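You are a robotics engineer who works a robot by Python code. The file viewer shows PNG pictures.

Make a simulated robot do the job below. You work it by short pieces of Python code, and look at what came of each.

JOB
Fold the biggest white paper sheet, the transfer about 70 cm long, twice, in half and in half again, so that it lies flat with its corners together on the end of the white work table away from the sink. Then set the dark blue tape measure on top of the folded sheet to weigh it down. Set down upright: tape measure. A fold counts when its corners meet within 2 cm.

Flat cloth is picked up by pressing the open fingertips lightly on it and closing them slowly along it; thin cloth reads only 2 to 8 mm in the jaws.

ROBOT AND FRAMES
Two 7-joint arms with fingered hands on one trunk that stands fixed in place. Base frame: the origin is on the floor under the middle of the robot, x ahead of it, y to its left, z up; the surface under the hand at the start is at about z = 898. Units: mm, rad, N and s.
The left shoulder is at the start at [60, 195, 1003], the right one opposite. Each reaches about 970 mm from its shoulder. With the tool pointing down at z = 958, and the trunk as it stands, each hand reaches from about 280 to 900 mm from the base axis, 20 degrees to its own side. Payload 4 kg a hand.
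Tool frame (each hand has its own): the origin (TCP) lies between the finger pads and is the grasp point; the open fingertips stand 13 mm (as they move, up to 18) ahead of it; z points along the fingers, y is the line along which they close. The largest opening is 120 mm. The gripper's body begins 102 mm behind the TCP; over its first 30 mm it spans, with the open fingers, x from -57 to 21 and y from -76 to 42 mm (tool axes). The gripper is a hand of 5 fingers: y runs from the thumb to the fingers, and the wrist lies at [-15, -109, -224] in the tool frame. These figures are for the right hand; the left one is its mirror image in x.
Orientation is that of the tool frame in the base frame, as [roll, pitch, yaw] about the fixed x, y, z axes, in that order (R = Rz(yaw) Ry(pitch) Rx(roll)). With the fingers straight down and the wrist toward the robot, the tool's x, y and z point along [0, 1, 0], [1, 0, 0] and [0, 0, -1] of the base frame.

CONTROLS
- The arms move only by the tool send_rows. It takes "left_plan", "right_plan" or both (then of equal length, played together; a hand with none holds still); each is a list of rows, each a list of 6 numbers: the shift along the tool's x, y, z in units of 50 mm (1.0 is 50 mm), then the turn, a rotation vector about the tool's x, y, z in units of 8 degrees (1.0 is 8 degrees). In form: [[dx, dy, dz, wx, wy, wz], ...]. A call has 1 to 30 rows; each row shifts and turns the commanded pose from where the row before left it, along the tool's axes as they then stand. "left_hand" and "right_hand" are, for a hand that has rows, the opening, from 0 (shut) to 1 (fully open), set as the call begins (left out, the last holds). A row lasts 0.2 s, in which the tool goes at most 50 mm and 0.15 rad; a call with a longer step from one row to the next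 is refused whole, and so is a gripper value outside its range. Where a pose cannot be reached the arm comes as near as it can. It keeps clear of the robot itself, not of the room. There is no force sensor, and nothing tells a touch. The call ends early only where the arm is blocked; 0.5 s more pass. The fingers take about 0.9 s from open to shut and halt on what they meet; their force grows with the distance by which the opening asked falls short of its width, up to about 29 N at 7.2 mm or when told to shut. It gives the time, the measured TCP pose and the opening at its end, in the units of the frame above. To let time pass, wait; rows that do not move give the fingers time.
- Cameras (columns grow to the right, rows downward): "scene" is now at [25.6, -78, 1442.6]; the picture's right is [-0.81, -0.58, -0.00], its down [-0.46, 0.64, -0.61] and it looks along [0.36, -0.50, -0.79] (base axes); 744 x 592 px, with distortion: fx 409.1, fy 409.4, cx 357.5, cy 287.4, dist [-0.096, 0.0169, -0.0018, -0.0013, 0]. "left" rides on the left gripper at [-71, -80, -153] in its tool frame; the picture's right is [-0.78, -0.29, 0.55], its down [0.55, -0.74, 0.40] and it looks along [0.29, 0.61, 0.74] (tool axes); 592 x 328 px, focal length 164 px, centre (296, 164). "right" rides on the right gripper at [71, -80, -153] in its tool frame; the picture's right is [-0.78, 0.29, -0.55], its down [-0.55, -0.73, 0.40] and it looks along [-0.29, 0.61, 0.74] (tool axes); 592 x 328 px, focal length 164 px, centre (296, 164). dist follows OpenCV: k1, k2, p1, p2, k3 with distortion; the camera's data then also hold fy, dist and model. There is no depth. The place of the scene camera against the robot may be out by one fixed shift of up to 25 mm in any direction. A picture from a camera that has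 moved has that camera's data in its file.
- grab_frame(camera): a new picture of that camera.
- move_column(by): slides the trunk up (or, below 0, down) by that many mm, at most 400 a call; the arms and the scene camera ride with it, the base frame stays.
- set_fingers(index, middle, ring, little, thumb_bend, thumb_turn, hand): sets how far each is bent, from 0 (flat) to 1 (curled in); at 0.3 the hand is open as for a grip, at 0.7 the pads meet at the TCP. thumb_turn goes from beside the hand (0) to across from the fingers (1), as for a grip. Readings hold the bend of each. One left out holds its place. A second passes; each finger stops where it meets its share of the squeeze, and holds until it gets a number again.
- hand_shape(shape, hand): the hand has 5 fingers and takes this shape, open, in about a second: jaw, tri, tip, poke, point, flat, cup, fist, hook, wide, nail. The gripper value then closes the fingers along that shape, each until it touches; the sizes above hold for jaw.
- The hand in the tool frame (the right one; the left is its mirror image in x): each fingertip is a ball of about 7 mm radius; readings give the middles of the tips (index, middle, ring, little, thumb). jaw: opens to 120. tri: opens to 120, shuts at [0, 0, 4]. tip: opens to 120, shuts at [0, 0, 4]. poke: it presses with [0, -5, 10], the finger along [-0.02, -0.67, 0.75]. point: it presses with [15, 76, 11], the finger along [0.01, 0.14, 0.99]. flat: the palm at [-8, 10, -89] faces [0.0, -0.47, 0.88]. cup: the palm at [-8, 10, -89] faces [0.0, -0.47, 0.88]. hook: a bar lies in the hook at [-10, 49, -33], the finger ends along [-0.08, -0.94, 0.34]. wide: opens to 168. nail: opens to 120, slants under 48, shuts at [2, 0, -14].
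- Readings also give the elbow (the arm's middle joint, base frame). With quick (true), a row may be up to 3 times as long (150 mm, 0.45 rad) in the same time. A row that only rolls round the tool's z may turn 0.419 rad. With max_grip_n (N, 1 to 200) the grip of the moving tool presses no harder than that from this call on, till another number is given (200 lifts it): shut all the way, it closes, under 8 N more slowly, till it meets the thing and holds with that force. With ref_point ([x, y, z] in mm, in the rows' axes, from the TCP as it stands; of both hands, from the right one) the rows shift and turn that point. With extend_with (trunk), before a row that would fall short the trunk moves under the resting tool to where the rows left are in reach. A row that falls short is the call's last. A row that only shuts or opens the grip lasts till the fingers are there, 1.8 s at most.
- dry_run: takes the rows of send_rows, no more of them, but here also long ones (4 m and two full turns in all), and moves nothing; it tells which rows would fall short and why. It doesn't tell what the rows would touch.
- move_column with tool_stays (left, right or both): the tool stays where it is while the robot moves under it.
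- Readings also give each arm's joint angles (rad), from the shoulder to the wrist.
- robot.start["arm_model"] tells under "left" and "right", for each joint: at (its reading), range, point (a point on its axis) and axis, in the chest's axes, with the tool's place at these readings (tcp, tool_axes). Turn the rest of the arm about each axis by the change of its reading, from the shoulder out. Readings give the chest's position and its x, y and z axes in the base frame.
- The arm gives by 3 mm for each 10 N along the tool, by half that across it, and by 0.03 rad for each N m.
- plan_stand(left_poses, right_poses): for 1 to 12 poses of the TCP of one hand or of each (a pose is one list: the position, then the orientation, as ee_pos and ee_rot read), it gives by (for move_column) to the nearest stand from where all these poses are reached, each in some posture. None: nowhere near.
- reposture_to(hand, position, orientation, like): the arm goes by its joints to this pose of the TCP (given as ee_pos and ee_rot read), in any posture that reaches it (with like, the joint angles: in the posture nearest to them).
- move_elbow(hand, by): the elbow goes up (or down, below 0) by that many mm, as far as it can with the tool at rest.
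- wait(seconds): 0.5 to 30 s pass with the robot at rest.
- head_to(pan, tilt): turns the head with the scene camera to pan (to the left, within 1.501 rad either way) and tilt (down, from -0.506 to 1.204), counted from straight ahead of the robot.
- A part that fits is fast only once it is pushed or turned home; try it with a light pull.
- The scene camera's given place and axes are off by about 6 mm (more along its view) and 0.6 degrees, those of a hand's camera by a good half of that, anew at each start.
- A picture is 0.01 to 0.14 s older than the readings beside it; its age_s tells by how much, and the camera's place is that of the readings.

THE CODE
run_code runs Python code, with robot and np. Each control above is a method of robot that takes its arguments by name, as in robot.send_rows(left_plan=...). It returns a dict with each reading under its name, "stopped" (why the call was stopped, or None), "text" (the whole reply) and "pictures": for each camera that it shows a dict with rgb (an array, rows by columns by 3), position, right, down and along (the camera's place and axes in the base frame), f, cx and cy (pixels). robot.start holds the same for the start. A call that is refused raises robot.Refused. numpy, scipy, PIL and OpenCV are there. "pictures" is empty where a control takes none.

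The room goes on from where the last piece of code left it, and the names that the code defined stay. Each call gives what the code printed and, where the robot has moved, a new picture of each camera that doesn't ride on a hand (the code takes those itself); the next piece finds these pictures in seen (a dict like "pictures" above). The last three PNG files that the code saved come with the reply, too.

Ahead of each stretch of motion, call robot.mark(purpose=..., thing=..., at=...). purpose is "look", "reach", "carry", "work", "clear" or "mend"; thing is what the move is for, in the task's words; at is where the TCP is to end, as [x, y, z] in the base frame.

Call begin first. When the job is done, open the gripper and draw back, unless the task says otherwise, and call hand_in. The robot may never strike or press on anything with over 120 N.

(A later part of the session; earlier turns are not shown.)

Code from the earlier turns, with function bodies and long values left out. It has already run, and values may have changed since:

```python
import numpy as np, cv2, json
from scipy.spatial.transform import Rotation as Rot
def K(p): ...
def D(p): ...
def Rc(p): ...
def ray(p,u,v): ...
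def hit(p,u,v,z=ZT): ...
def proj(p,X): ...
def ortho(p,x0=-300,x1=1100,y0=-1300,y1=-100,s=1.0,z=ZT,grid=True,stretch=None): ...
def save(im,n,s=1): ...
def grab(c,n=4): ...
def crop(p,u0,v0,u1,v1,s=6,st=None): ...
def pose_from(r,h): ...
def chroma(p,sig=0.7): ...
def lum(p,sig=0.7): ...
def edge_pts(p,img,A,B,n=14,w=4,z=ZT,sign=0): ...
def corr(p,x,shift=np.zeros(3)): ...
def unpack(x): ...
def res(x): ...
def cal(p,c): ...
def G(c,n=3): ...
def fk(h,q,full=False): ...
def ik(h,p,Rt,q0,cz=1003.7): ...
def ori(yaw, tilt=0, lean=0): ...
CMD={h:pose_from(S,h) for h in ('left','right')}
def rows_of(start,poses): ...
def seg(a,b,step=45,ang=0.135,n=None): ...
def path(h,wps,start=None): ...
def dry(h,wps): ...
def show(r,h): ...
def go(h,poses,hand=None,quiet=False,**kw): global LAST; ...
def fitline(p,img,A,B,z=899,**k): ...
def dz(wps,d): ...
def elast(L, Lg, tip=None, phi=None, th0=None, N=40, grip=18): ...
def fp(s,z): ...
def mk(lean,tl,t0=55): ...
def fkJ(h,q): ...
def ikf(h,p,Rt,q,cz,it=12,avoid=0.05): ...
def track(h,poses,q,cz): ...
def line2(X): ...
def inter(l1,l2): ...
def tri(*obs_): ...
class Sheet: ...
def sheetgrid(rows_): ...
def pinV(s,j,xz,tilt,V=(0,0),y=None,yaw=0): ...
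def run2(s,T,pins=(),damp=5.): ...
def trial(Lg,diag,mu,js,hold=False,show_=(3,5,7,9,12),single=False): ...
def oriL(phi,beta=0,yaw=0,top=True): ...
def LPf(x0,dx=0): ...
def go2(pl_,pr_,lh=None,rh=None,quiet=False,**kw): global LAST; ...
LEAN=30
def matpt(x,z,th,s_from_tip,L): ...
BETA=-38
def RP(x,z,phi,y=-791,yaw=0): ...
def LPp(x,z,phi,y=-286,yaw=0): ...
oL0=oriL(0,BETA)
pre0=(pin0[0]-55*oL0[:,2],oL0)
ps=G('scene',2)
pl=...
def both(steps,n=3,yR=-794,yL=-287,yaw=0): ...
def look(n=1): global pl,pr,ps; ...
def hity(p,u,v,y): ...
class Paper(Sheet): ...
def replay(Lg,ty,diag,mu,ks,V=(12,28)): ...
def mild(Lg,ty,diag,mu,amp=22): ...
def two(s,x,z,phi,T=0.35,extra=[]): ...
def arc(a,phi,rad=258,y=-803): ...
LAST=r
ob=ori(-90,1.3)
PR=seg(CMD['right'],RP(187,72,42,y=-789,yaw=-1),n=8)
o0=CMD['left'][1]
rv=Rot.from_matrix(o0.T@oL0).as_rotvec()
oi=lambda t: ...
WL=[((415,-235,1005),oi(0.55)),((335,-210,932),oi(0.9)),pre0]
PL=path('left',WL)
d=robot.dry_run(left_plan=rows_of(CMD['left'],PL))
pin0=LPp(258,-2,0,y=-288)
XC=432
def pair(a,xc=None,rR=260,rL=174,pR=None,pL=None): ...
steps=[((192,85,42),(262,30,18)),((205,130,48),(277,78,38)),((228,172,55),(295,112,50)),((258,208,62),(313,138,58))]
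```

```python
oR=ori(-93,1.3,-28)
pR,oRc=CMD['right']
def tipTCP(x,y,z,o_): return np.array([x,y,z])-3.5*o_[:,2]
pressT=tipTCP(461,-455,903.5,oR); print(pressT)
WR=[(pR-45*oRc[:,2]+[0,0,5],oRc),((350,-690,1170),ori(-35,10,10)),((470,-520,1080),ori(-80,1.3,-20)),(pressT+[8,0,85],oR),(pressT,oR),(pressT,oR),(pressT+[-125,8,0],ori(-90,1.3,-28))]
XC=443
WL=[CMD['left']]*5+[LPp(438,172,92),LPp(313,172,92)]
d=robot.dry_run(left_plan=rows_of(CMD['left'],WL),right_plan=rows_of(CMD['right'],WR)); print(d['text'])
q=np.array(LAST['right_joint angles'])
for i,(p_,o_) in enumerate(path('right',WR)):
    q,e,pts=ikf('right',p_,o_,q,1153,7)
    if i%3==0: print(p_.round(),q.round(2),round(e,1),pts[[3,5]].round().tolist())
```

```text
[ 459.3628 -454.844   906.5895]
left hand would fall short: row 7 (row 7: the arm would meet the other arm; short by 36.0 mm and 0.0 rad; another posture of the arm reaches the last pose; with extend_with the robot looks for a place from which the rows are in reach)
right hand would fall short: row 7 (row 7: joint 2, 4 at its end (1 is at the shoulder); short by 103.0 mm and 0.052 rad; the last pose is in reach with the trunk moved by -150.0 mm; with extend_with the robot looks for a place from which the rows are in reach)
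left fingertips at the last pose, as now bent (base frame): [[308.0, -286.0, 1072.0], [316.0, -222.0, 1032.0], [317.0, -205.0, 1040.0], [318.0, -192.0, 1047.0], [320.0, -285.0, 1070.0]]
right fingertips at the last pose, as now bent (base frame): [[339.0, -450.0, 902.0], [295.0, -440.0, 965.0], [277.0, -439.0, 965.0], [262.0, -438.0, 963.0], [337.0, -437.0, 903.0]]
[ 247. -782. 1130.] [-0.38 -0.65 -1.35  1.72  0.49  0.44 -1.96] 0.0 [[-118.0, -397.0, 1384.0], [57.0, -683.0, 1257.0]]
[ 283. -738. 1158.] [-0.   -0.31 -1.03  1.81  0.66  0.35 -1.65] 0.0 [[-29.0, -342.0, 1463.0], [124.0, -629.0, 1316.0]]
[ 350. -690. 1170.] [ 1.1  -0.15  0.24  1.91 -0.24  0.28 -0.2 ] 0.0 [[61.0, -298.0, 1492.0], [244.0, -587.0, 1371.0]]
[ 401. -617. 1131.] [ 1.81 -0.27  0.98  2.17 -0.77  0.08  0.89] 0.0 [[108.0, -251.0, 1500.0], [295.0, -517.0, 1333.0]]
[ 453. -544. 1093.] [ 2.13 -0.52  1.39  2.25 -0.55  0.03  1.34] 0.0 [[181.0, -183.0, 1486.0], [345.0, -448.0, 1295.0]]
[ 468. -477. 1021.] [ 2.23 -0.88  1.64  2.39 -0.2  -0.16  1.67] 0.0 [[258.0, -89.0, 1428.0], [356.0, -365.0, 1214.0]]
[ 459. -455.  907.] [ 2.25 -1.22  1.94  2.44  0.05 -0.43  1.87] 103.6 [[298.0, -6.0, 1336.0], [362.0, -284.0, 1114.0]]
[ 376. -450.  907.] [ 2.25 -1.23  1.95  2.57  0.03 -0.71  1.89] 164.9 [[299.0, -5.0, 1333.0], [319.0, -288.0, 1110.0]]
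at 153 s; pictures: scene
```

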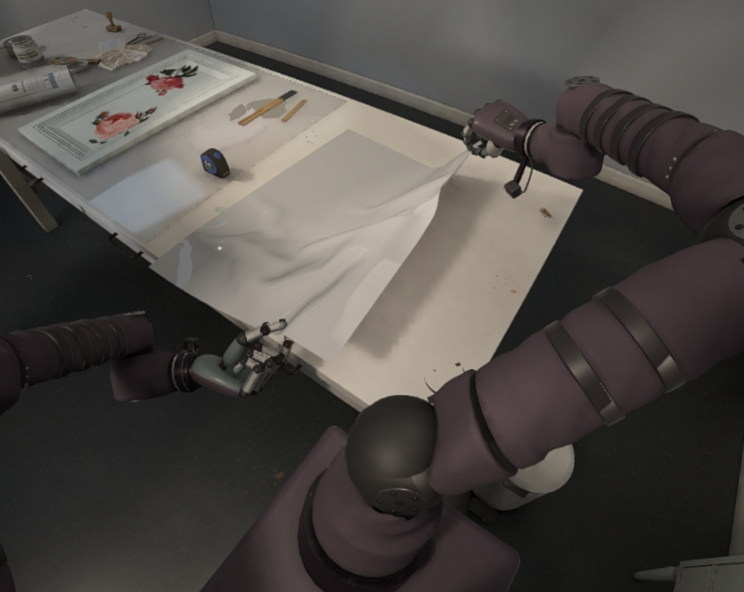

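```python
import inspect
look(3)
print(CMD)
print({k:v for k,v in LAST.items() if k not in ('pictures','text')})
save(ps['rgb'],'s.png',2)
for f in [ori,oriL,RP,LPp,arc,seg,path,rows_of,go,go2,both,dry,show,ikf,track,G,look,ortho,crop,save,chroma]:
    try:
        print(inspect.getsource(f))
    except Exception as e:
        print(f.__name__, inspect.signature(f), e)
```

```text
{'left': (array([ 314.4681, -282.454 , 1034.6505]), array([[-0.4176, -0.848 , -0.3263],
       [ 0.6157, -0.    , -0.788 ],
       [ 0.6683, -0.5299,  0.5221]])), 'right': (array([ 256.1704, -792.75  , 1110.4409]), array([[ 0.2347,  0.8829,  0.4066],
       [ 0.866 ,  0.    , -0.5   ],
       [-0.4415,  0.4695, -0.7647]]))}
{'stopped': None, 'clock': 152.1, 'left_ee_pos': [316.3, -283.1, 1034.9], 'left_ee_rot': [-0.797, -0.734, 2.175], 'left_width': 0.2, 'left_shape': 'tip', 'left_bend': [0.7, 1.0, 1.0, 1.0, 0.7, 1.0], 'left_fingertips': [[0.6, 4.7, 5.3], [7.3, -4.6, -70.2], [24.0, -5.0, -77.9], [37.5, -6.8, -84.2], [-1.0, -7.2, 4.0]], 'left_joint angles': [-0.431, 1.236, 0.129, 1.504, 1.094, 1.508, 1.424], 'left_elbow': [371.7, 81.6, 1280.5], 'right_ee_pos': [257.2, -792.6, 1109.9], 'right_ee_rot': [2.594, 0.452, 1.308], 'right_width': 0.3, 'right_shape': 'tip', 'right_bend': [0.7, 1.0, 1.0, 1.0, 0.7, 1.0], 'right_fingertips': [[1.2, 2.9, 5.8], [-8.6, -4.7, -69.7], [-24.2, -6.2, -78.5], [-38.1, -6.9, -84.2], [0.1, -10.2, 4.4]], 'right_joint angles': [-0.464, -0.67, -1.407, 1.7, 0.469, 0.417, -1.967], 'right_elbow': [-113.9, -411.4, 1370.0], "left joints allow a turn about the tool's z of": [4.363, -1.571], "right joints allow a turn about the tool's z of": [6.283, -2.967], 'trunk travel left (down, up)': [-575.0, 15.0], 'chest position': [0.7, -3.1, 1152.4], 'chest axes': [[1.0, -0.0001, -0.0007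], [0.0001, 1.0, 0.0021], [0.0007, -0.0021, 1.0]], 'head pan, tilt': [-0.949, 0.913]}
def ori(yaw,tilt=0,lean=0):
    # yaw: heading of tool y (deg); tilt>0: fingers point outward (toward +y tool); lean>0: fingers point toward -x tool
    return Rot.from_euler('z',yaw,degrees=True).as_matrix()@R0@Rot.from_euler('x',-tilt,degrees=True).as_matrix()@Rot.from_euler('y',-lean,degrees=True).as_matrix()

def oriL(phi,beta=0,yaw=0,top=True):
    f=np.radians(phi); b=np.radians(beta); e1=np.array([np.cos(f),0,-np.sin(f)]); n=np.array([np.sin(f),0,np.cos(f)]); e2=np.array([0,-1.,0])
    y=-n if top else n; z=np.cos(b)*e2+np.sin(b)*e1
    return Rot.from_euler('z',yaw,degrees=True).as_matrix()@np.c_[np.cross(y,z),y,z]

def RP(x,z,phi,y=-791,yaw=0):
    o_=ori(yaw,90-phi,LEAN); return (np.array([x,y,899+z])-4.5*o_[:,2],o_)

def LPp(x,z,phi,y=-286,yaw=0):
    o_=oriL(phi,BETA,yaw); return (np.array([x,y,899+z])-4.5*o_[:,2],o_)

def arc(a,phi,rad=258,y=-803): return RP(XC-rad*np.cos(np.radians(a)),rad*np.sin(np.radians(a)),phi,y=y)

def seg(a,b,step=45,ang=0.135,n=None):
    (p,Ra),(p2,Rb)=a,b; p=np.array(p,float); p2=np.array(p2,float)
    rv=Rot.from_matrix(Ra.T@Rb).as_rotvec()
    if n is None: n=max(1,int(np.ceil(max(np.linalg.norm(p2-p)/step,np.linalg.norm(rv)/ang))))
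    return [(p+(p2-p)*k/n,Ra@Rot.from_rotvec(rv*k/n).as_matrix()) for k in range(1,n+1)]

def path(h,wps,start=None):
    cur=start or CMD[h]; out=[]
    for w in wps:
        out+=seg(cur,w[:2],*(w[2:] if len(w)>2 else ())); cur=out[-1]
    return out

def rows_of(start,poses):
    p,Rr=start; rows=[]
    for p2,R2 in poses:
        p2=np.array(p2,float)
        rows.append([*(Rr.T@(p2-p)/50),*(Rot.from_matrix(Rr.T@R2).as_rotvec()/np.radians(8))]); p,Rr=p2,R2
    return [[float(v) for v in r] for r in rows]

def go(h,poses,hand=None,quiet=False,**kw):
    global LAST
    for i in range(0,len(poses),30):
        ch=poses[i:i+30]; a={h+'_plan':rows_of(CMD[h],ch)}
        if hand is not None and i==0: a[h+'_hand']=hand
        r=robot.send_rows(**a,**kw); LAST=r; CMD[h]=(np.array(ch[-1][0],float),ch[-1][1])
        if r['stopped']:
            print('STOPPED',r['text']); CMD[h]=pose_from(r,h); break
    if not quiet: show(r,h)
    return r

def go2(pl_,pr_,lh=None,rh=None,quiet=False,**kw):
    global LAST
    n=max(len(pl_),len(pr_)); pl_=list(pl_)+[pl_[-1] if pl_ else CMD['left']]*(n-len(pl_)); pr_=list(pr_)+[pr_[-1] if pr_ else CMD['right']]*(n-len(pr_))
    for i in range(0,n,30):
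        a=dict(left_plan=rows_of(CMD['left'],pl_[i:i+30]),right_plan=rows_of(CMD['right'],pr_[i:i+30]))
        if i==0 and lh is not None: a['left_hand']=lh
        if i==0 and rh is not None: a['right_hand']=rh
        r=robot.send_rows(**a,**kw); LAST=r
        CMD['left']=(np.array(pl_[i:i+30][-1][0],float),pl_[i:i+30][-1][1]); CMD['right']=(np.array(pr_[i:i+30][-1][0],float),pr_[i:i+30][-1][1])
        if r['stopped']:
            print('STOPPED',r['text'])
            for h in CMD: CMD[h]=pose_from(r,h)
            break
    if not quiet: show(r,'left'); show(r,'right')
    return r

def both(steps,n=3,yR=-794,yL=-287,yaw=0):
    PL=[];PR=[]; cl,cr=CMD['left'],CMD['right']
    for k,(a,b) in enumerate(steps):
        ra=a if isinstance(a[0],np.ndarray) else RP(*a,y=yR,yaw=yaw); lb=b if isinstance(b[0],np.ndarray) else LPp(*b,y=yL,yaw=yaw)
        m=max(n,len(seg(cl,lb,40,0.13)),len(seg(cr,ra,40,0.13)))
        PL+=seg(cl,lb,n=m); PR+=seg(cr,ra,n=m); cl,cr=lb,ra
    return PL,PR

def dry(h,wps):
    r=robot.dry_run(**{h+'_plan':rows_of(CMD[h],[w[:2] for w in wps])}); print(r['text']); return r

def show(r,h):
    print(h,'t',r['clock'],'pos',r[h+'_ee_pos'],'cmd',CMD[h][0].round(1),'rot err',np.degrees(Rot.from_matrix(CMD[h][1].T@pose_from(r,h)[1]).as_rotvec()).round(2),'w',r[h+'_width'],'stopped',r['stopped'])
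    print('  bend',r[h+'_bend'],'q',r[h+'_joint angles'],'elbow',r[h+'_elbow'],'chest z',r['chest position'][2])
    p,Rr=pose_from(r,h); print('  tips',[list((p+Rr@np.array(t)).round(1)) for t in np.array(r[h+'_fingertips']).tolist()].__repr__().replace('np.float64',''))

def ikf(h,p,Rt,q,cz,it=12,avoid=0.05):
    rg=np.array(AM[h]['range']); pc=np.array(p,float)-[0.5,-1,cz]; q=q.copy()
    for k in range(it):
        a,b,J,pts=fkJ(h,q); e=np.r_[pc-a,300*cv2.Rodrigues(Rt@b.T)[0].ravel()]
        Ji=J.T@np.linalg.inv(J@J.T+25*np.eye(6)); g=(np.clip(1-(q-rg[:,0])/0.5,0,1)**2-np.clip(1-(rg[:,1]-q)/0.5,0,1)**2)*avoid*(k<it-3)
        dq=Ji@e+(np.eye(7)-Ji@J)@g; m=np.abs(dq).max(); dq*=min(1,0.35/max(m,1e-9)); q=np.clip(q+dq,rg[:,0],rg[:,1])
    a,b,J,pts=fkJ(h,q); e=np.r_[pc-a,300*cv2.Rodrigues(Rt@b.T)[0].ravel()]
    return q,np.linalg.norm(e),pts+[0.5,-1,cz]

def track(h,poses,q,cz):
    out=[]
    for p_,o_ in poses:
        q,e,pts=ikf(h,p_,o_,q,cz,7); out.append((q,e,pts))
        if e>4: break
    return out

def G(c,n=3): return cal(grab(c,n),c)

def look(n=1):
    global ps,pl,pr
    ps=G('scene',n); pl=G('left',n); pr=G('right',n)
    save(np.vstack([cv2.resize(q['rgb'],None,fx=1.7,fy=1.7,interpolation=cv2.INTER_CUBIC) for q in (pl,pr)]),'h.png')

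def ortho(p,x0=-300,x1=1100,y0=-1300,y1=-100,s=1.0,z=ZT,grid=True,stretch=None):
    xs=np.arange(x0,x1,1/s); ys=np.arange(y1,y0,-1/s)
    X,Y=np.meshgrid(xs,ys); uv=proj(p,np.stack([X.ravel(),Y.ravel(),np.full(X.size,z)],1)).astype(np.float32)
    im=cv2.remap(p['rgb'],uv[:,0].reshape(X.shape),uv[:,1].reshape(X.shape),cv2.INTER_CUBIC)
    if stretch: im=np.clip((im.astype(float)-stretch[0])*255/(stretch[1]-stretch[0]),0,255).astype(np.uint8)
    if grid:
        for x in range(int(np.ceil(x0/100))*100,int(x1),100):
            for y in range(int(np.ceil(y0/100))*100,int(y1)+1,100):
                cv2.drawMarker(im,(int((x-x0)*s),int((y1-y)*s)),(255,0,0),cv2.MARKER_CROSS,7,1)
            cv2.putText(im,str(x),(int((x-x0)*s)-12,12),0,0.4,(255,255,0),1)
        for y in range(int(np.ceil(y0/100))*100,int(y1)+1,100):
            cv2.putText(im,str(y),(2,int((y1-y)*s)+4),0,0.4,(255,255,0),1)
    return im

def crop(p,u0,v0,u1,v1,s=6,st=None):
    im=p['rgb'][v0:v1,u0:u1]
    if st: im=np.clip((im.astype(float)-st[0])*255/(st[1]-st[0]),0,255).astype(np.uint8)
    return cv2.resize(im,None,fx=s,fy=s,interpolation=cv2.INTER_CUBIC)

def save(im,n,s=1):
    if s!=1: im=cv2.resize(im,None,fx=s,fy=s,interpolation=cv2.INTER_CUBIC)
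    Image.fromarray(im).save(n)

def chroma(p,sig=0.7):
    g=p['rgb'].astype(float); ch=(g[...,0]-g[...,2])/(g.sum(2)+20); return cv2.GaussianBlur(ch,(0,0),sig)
at 153 s; pictures: h.png, s.png
```

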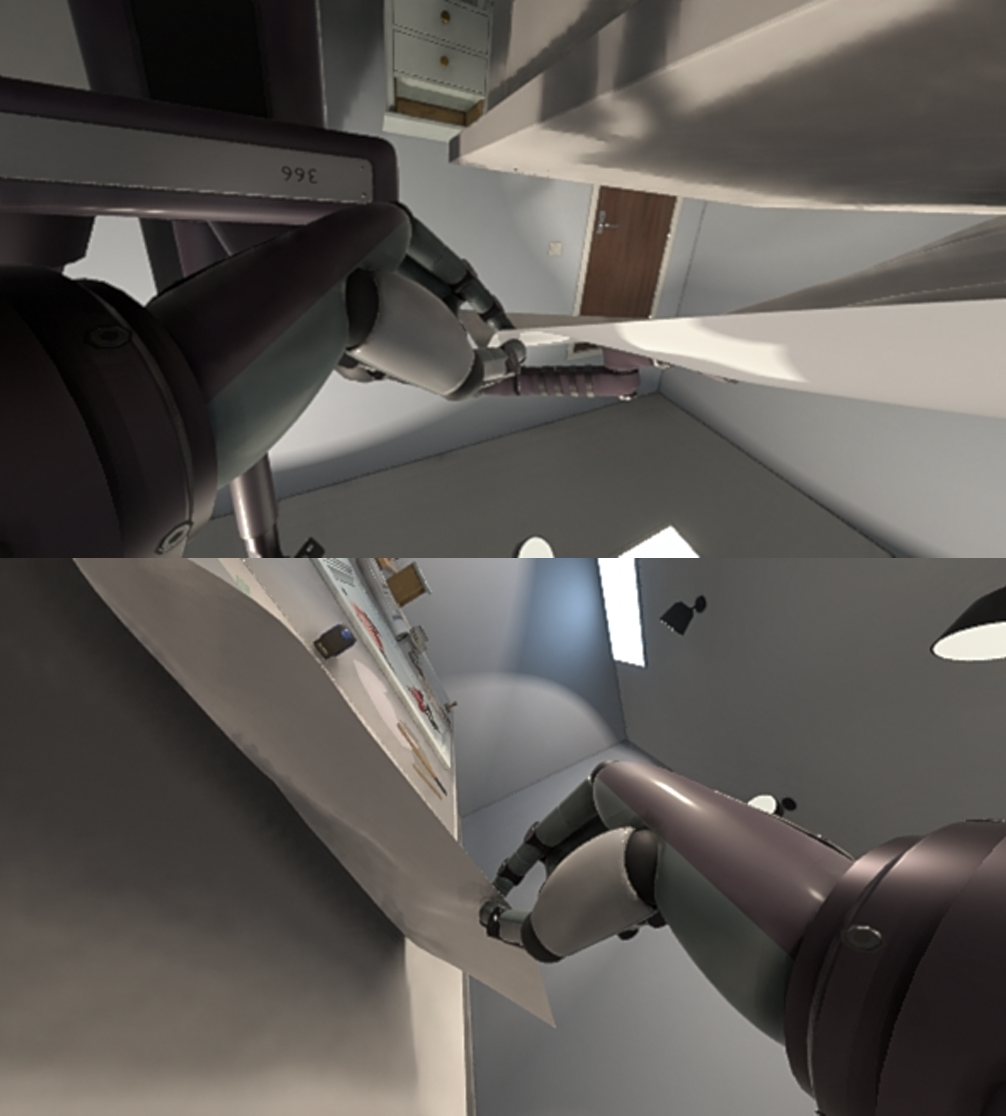

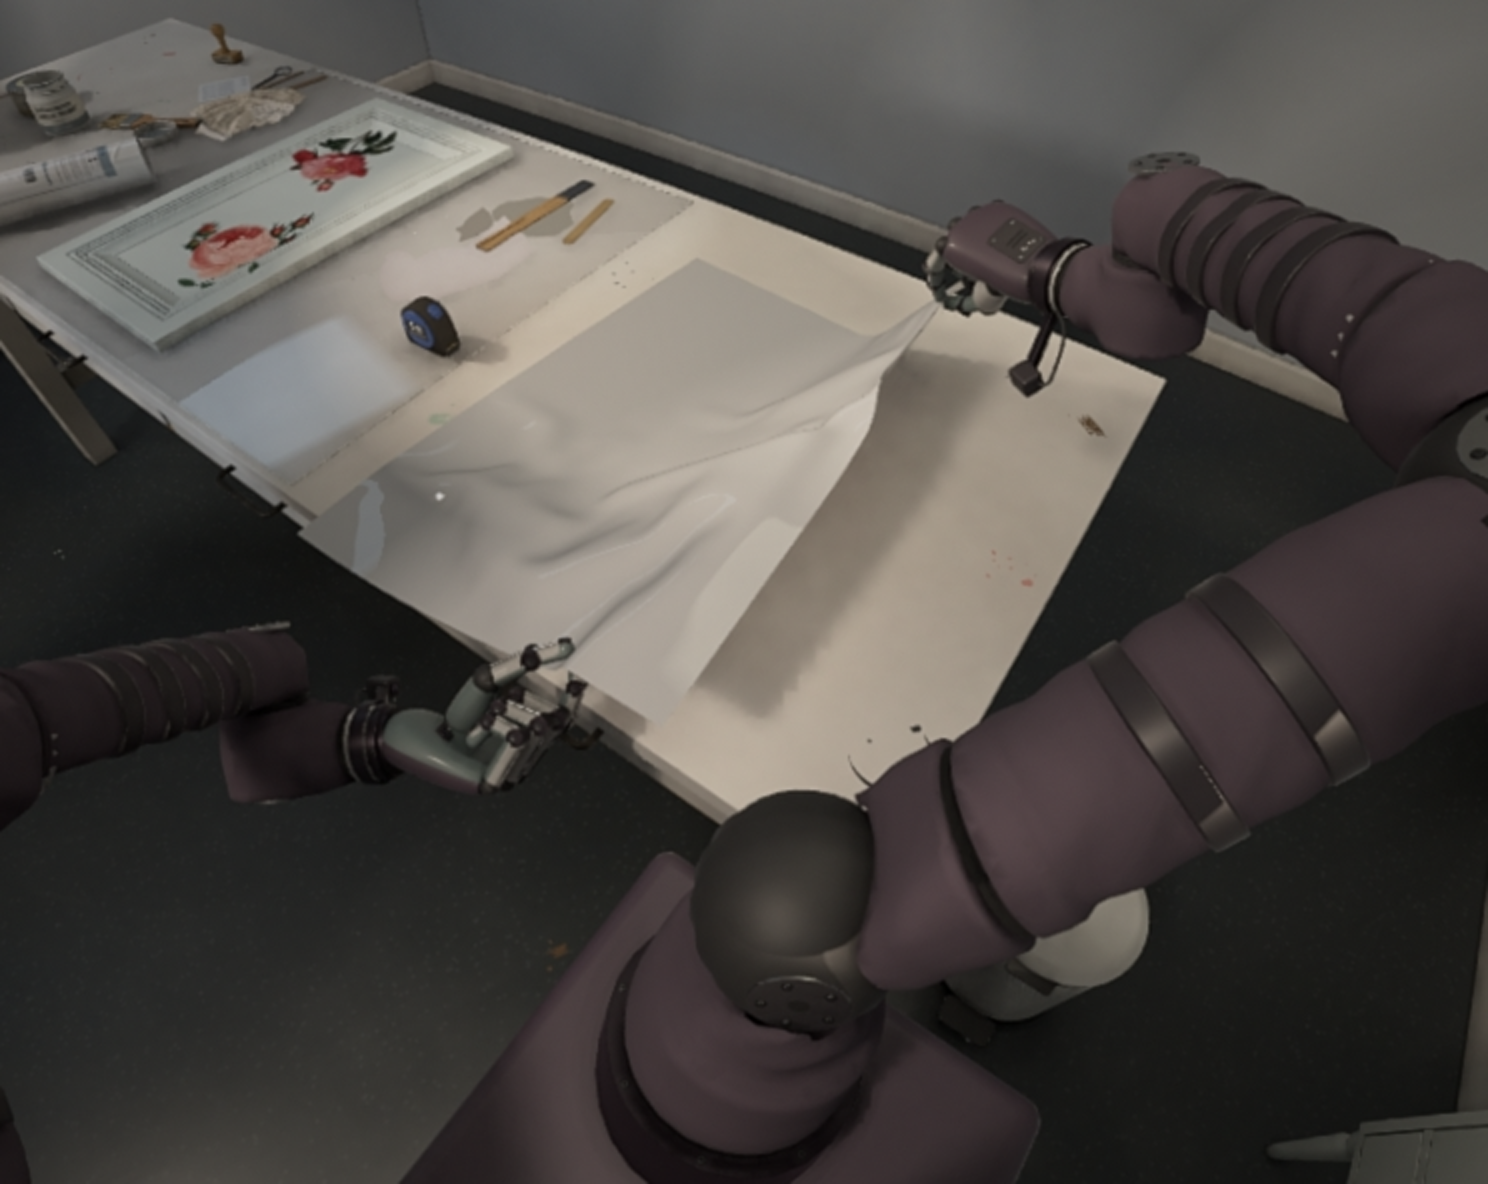

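```python
ps=G('scene',6)
save(crop(ps,140,115,500,385,4,st=(90,200)),'a.png')
save(ortho(ps,0,950,-1150,-200,1.2,stretch=(90,200)),'o.png')
```

```text
at 153 s; pictures: a.png, o.png
```

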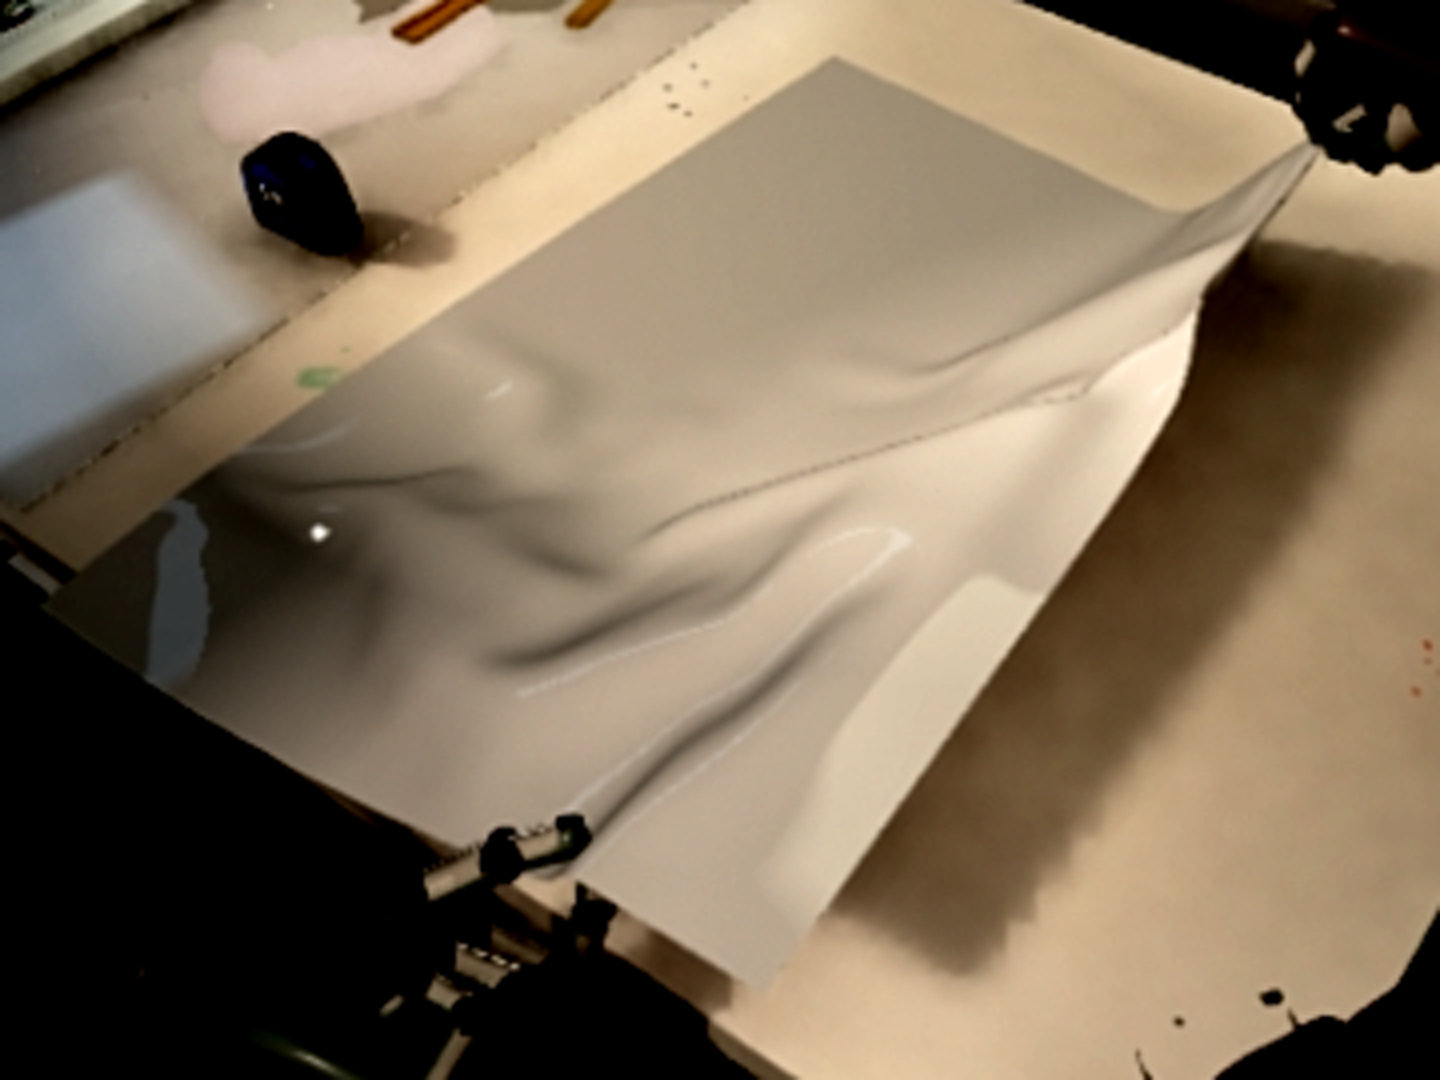

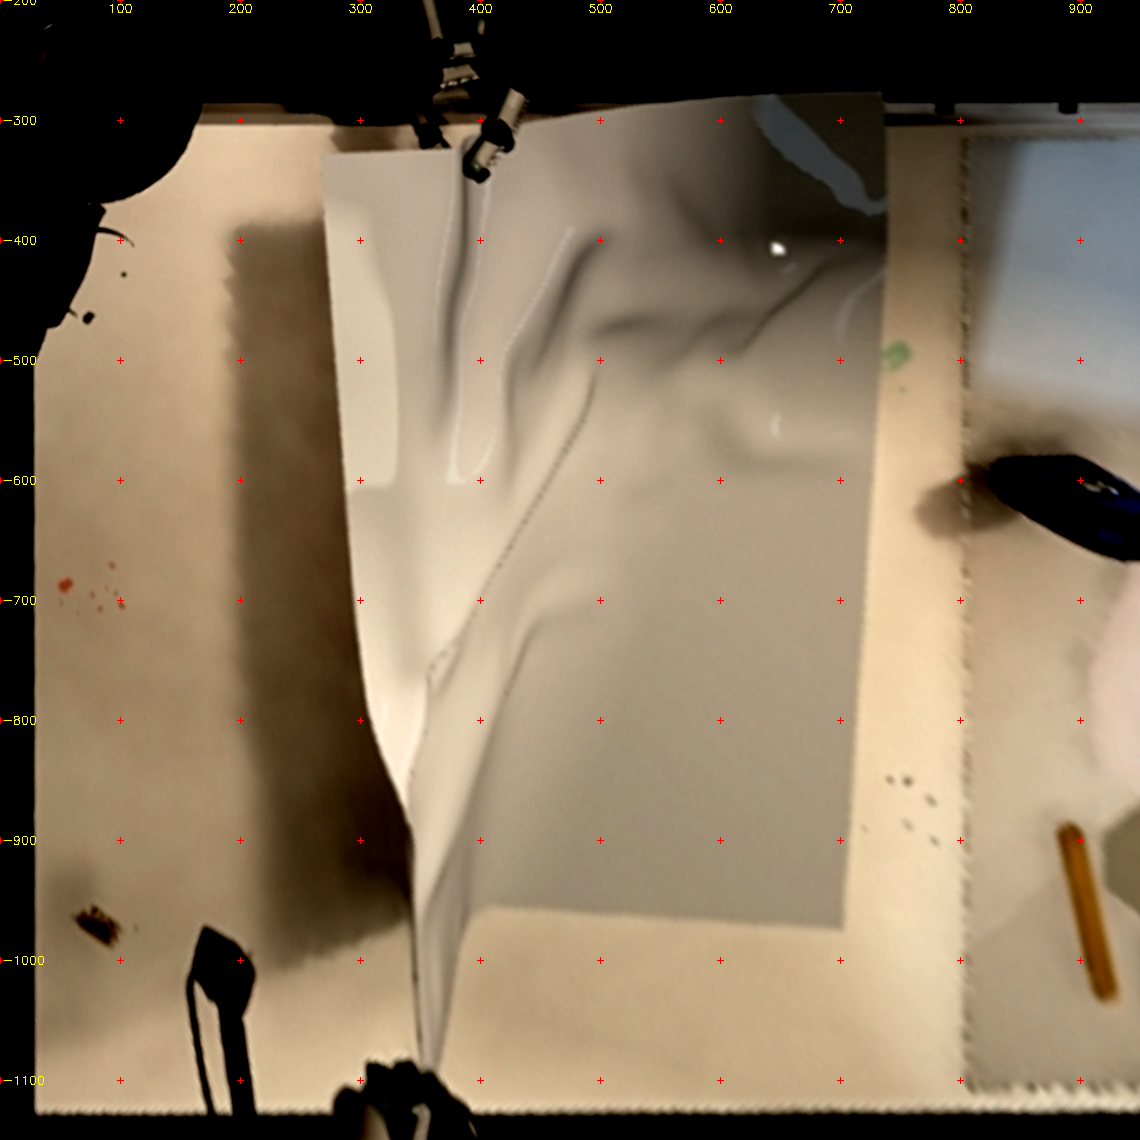

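```python
import heapq
def family(Lg,L=546.,ds=2.0):
    # s from lift-off toward the pin; unfolded direction = -x. theta: angle from -x toward +z
    T=np.linspace(-2.5,0.6,311)*Lg      # tension at lift-off (in weight-lengths)
    R_=np.r_[np.linspace(0.02,3,299),np.linspace(3.02,8,120)]*Lg
    T,R_=np.meshgrid(T,R_); T=T.ravel(); R_=R_.ravel()
    th=np.zeros_like(T); k=np.zeros_like(T); X=np.zeros_like(T); Z=np.zeros_like(T); done=np.zeros(len(T),bool); out=np.full((len(T),6),np.nan); kmax=np.zeros_like(T)
    s=0
    while s<L:
        Fz=-R_+(s+ds/2)   # vertical force exerted by the outer part on the inner part
        thm=th+k*ds/2
        dk=-(Fz*np.cos(thm)-T*np.sin(thm))/Lg**3
        k2=k+dk*ds; th2=th+(k+k2)/2*ds; X+=np.cos(thm)*ds; Z+=np.sin(thm)*ds; s+=ds
        new=(~done)&(k2<0)&(k>0)
        out[new]=np.c_[np.full(new.sum(),s),X[new],Z[new],th2[new],Fz[new],kmax[new]]
        done|=new; k=k2; th=th2; kmax=np.maximum(kmax,k)
    ok=done&(out[:,2]>0)
    l,X,Z,th,Fz,km=out[ok].T; T=T[ok]; R_=R_[ok]
    xr=-(563-17-l if L>500 else L-l)-X   # pin x relative to the right edge
    mu=-T/(R_+(L-l))
    return xr,Z,np.degrees(th),mu,l,km
for Lg in (55,65,85):
    xr,Z,th,mu,l,km=family(Lg)
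    print('Lg',Lg)
    print('   x: '+' '.join('%9d'%x for x in range(-440,1,40)))
    for z in range(480,39,-40):
        row=[]
        for x in range(-440,1,40):
            d=np.hypot(xr-x,Z-z); i=d.argmin()
            row.append('%5.2f/%3d'%(mu[i],th[i]) if d[i]<10 else '    -    ')
        print('%4d: '%z+' '.join(row))
```

```text
Lg 55
   x:      -440      -400      -360      -320      -280      -240      -200      -160      -120       -80       -40         0
 480:     -         -         -         -         -         -         -         -         -         -         -         -    
 440:     -         -         -         -         -         -         -         -         -         -         -         -    
 400:     -         -         -         -         -         -         -         -         -         -         -         -    
 360:     -         -         -         -         -         -         -     -0.14/413     -         -         -         -    
 320:     -         -         -         -         -         -         -         -         -         -         -         -    
 280:     -         -         -         -         -         -         -         -         -         -         -         -    
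 240:     -         -         -         -         -     -0.03/404  0.09/405  0.15/406     -         -         -         -    
 200:     -      0.01/ 90     -         -     -0.06/399  0.07/401  0.13/401  0.16/402     -         -         -         -    
 160:  0.01/ 88  0.06/ 99     -     -0.11/394  0.03/395  0.10/396  0.14/397  0.16/397  0.17/396     -         -         -    
 120:  0.08/104  0.10/125  0.10/143 -0.02/389  0.07/389  0.12/390  0.14/390  0.15/390  0.15/389     -         -         -    
  80:  0.11/138  0.08/157 -0.08/381  0.03/382  0.08/382  0.11/383  0.13/382  0.14/382  0.14/382     -         -         -    
  40:  0.01/187  0.01/199 -0.04/373  0.04/373  0.08/373  0.10/373  0.11/372  0.12/372  0.12/372     -         -         -    
Lg 65
   x:      -440      -400      -360      -320      -280      -240      -200      -160      -120       -80       -40         0
 480:     -         -         -         -         -         -         -         -         -         -         -         -    
 440:     -         -         -         -         -         -         -         -         -         -         -         -    
 400:     -         -         -         -         -         -         -         -         -         -         -         -    
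 360:     -         -         -         -         -         -         -         -         -         -         -         -    
 320:     -         -         -         -         -         -         -     -0.08/406  0.12/408     -         -         -    
 280:     -         -         -         -         -         -     -0.04/403  0.08/405  0.18/405     -         -         -    
 240:     -         -      0.01/ 90     -         -     -0.19/399  0.06/400  0.15/401  0.21/402  0.25/403     -         -    
 200:     -     -0.03/ 85     -         -     -0.21/395  0.01/396  0.11/397  0.17/398  0.21/398  0.23/398     -         -    
 160:  0.01/ 85  0.10/105  0.12/119     -     -0.08/390  0.06/392  0.13/392  0.17/393  0.20/393  0.22/393     -         -    
 120:  0.12/106  0.12/129  0.11/144 -0.15/385  0.00/386  0.09/387  0.14/387  0.17/387  0.19/387  0.20/387  0.20/386     -    
  80:  0.13/140  0.09/161  0.07/172 -0.06/379  0.04/380  0.10/380  0.13/380  0.16/380  0.17/379  0.17/379  0.17/378     -    
  40: -0.01/188 -0.02/201 -0.01/207 -0.03/372  0.05/372  0.09/371  0.12/371  0.14/371  0.14/370  0.15/370  0.15/370     -    
Lg 85
   x:      -440      -400      -360      -320      -280      -240      -200      -160      -120       -80       -40         0
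 480:     -         -         -         -         -         -         -         -         -         -         -         -    
 440:     -         -         -         -         -         -         -         -         -         -         -         -    
 400:     -         -         -         -         -         -         -         -         -         -         -         -    
 360:     -         -         -         -         -         -         -         -         -         -         -         -    
 320:     -         -         -         -         -         -         -         -         -         -         -         -    
 280:     -         -     -0.14/ 82     -         -         -         -         -         -         -         -         -    
 240:     -     -0.15/ 78     -         -         -         -     -0.39/393 -0.02/394  0.18/395  0.29/395  0.36/396     -    
 200: -0.09/ 75  0.07/ 91  0.14/107  0.17/120  0.17/129 -0.38/389 -0.12/390  0.08/391  0.21/391  0.28/392  0.33/392  0.36/392
 160:  0.09/ 86  0.16/108  0.16/125  0.16/138  0.15/147 -0.22/385  0.00/386  0.13/386  0.21/387  0.27/387  0.30/387  0.32/387
 120:  0.21/108  0.17/132  0.14/149  0.12/160  0.11/167 -0.09/381  0.05/382  0.14/382  0.20/382  0.24/382  0.27/382  0.29/382
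  80:  0.18/142  0.10/164  0.06/177  0.05/186 -0.20/376 -0.03/376  0.07/376  0.14/376  0.18/376  0.21/376  0.24/376  0.26/376
  40:     -     -0.05/197 -0.06/209 -0.05/216 -0.13/369 -0.01/369  0.06/369  0.12/369  0.16/369  0.19/369  0.20/368  0.22/368
at 153 s; pictures: none, as the robot has not moved
```

```python
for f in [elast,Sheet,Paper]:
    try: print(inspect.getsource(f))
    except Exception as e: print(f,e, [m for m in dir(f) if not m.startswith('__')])
import os; print(os.cpu_count())
try:
    import numba; print('numba')
except Exception as e: print(e)
import shutil; print(shutil.which('gcc'),shutil.which('cc'))
```

```text
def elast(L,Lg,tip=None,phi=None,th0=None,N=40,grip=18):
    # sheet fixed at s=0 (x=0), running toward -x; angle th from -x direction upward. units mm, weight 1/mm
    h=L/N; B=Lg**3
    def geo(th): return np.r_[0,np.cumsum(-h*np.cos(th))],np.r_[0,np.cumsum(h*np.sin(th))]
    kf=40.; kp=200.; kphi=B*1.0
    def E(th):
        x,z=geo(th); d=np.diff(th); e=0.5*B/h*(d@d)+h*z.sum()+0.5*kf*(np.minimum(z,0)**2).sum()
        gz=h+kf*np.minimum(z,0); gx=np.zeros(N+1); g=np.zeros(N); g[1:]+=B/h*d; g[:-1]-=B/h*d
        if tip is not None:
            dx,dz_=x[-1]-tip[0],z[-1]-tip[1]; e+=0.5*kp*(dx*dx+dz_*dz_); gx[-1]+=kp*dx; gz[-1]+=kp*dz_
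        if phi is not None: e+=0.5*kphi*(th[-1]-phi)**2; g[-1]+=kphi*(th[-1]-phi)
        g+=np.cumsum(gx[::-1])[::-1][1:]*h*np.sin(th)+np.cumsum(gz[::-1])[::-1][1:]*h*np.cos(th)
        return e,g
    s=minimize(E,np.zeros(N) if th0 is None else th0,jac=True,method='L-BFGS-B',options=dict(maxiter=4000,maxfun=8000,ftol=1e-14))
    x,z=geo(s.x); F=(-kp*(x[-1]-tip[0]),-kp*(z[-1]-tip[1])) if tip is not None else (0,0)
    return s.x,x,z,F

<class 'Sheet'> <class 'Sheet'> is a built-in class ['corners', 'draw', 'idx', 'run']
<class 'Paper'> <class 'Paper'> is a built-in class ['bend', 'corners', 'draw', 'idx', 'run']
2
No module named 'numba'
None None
at 153 s; pictures: none, as the robot has not moved
```

```python
import time
def runpath(Lg,pts,L=546,n=3):
    th=None; out=[]
    P=[np.array(pts[0],float)]
    for a,b in zip(pts[:-1],pts[1:]):
        for k in range(1,n+1): P.append(np.array(a)+(np.array(b)-np.array(a))*k/n)
    for p_ in P:
        th,x,z,F=elast(L,Lg,tip=p_,th0=th if th is not None else np.linspace(0,1,30)**4*1.0,N=30)
        out.append((p_,F[0]/(L-F[1]),np.degrees(th[-1]),x.min()))
    return out
t=time.time()
for Lg in (65,90):
    for name,pts in dict(low=[(-500,100),(-440,130),(-380,130),(-300,120),(-200,100),(-100,70),(-20,30)],mid=[(-500,100),(-420,200),(-350,230),(-280,220),(-200,180),(-100,120),(-20,40)],
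                         high=[(-500,100),(-400,240),(-260,380),(-200,390),(-150,330),(-100,220),(-50,120),(-20,40)]).items():
        o=runpath(Lg,pts,n=2); print(Lg,name,' '.join('(%d,%d) %.2f/%d'%(*p_,m,a) for p_,m,a,xm in o))
print(time.time()-t)
```

```text
65 low (-500,100) -0.03/64 (-470,115) 0.08/85 (-440,130) 0.10/99 (-410,130) 0.12/116 (-380,130) 0.12/129 (-340,125) 0.12/144 (-300,120) 0.11/154 (-250,110) 0.10/162 (-200,100) 0.09/165 (-150,85) 0.08/166 (-100,70) 0.05/163 (-60,50) 0.02/157 (-20,30) -0.02/146
65 mid (-500,100) -0.03/64 (-460,150) -0.06/76 (-420,200) -0.09/80 (-385,215) 0.00/88 (-350,230) 0.06/94 (-315,225) 0.11/104 (-280,220) 0.14/112 (-240,200) 0.15/124 (-200,180) 0.14/133 (-150,150) 0.12/142 (-100,120) 0.09/147 (-60,80) 0.04/149 (-20,40) -0.02/138
65 high (-500,100) -0.03/64 (-450,170) -0.12/74 (-400,240) -0.23/77 (-330,310) -0.21/82 (-260,380) -0.25/85 (-230,385) -0.07/88 (-200,390) 0.05/91 (-175,360) 0.16/96 (-150,330) 0.19/102 (-125,275) 0.19/111 (-100,220) 0.16/121 (-75,170) 0.12/130 (-50,120) 0.07/137 (-35,80) 0.03/140 (-20,40) -0.02/138
90 low (-500,100) 0.16/64 (-470,115) 0.23/86 (-440,130) 0.21/101 (-410,130) 0.20/119 (-380,130) 0.17/134 (-340,125) 0.14/151 (-300,120) 0.12/164 (-250,110) 0.10/176 (-200,100) 0.09/183 (-150,85) 0.08/190 (-100,70) 0.07/192 (-60,50) 0.06/195 (-20,30) 0.04/196
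90 mid (-500,100) 0.16/64 (-460,150) 0.07/77 (-420,200) 0.01/82 (-385,215) 0.09/92 (-350,230) 0.13/99 (-315,225) 0.17/111 (-280,220) 0.19/122 (-240,200) 0.18/137 (-200,180) 0.17/149 (-150,150) 0.14/163 (-100,120) 0.12/174 (-60,80) 0.08/185 (-20,40) 0.05/193
90 high (-500,100) 0.16/64 (-450,170) 0.00/76 (-400,240) -0.12/78 (-330,310) -0.11/84 (-260,380) -0.12/86 (-230,385) 0.04/90 (-200,390) 0.14/94 (-175,360) 0.23/101 (-150,330) 0.25/110 (-125,275) 0.23/124 (-100,220) 0.20/141 (-75,170) 0.16/156 (-50,120) 0.12/171 (-35,80) 0.08/182 (-20,40) 0.05/193
1.3110768795013428
at 153 s; pictures: none, as the robot has not moved
```

```python
print(BETA,LEAN)
qR=np.array(LAST['right_joint angles']); qL=np.array(LAST['left_joint angles'])
for xe in (580,620,660):
    xc=xe-281
    steps=[(xc-165,205,62),(xc-100,238,75),(xc-20,250,90),(xc+60,235,105),(xc+140,195,118),(xc+205,130,128),(xc+245,70,135),(xc+264,25,138),(xc+290,40,135)]
    poses=path('right',[RP(*s,y=-795) for s in steps])
    out=track('right',poses,qR,1152)
    print(xe,len(out),len(poses),out[-1][1].round(1),out[-1][0].round(2),poses[len(out)-1][0].round(0))
r=dry('left',[LPp(400,70,35,y=-240),LPp(475,15,10,y=-235),LPp(470,2,5,y=-280),LPp(400,2,5,y=-280),LPp(320,2,5,y=-280),LPp(310,15,40,y=-280)])
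```

```text
-38 30
580 16 20 56.1 [-2.25 -1.14 -2.23  0.46 -1.49  1.36 -0.77] [ 527. -793. 1002.]
620 14 19 225.6 [-2.25 -1.24 -2.19  0.03 -1.53  1.42 -1.  ] [ 546. -793. 1032.]
660 11 18 22.1 [-2.25 -0.97 -2.25  0.58 -1.34  1.29 -0.72] [ 543. -793. 1076.]
every row is in reach
left fingertips at the last pose, as now bent (base frame): [[306.0, -280.0, 911.0], [343.0, -215.0, 893.0], [338.0, -199.0, 899.0], [333.0, -186.0, 904.0], [315.0, -279.0, 919.0]]
at 153 s; pictures: scene
```

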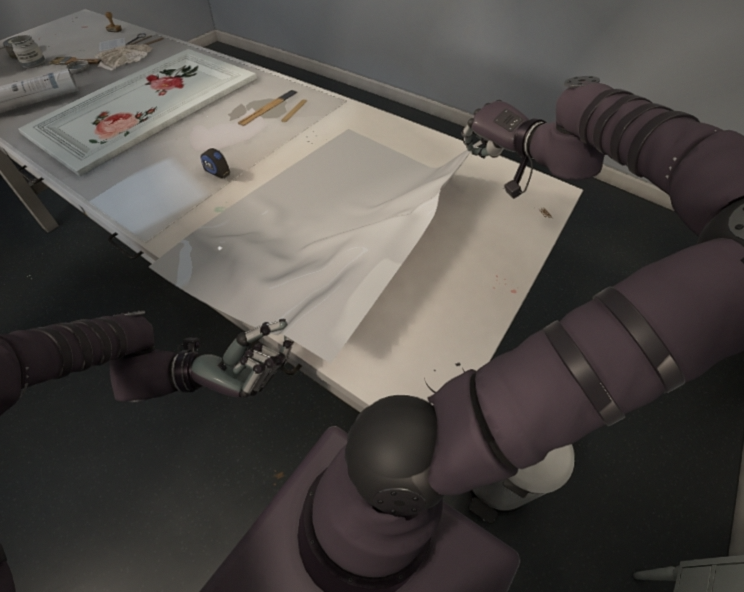

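```python
robot.mark(purpose='mend',thing='white paper sheet: hold its near edge just behind the fold line',at=[472,-228,921])
P=[CMD['left']]+path('left',[LPp(328,128,55,y=-252)+(22,),LPp(400,70,35,y=-234),LPp(472,22,12,y=-230)])
go('left',P,hand=0.35)
look(4)
save(crop(ps,140,115,500,385,4,st=(90,200)),'a.png')
save(ortho(ps,0,950,-1150,-200,1.2,stretch=(90,200)),'o.png')
```

```text
left t 156.3 pos [477.0, -225.6, 917.8] cmd [ 474.7 -226.5  920.4] rot err [-0.14 -0.28  0.24] w 40.3 stopped None
  bend [0.56, 0.93, 0.95, 0.96, 0.57, 1.0] q [-0.408, 1.337, -0.065, 1.082, 0.75, 1.349, 1.091] elbow [382.6, 81.8, 1241.1] chest z 1150.3
  tips [[(468.3), (-230.1), (890.8)], [(505.4), (-176.1), (920.3)], [(499.9), (-158.7), (923.0)], [(494.5), (-144.3), (925.5)], [(480.5), (-229.0), (947.0)]]
at 157 s; pictures: scene, h.png, a.png, o.png
```

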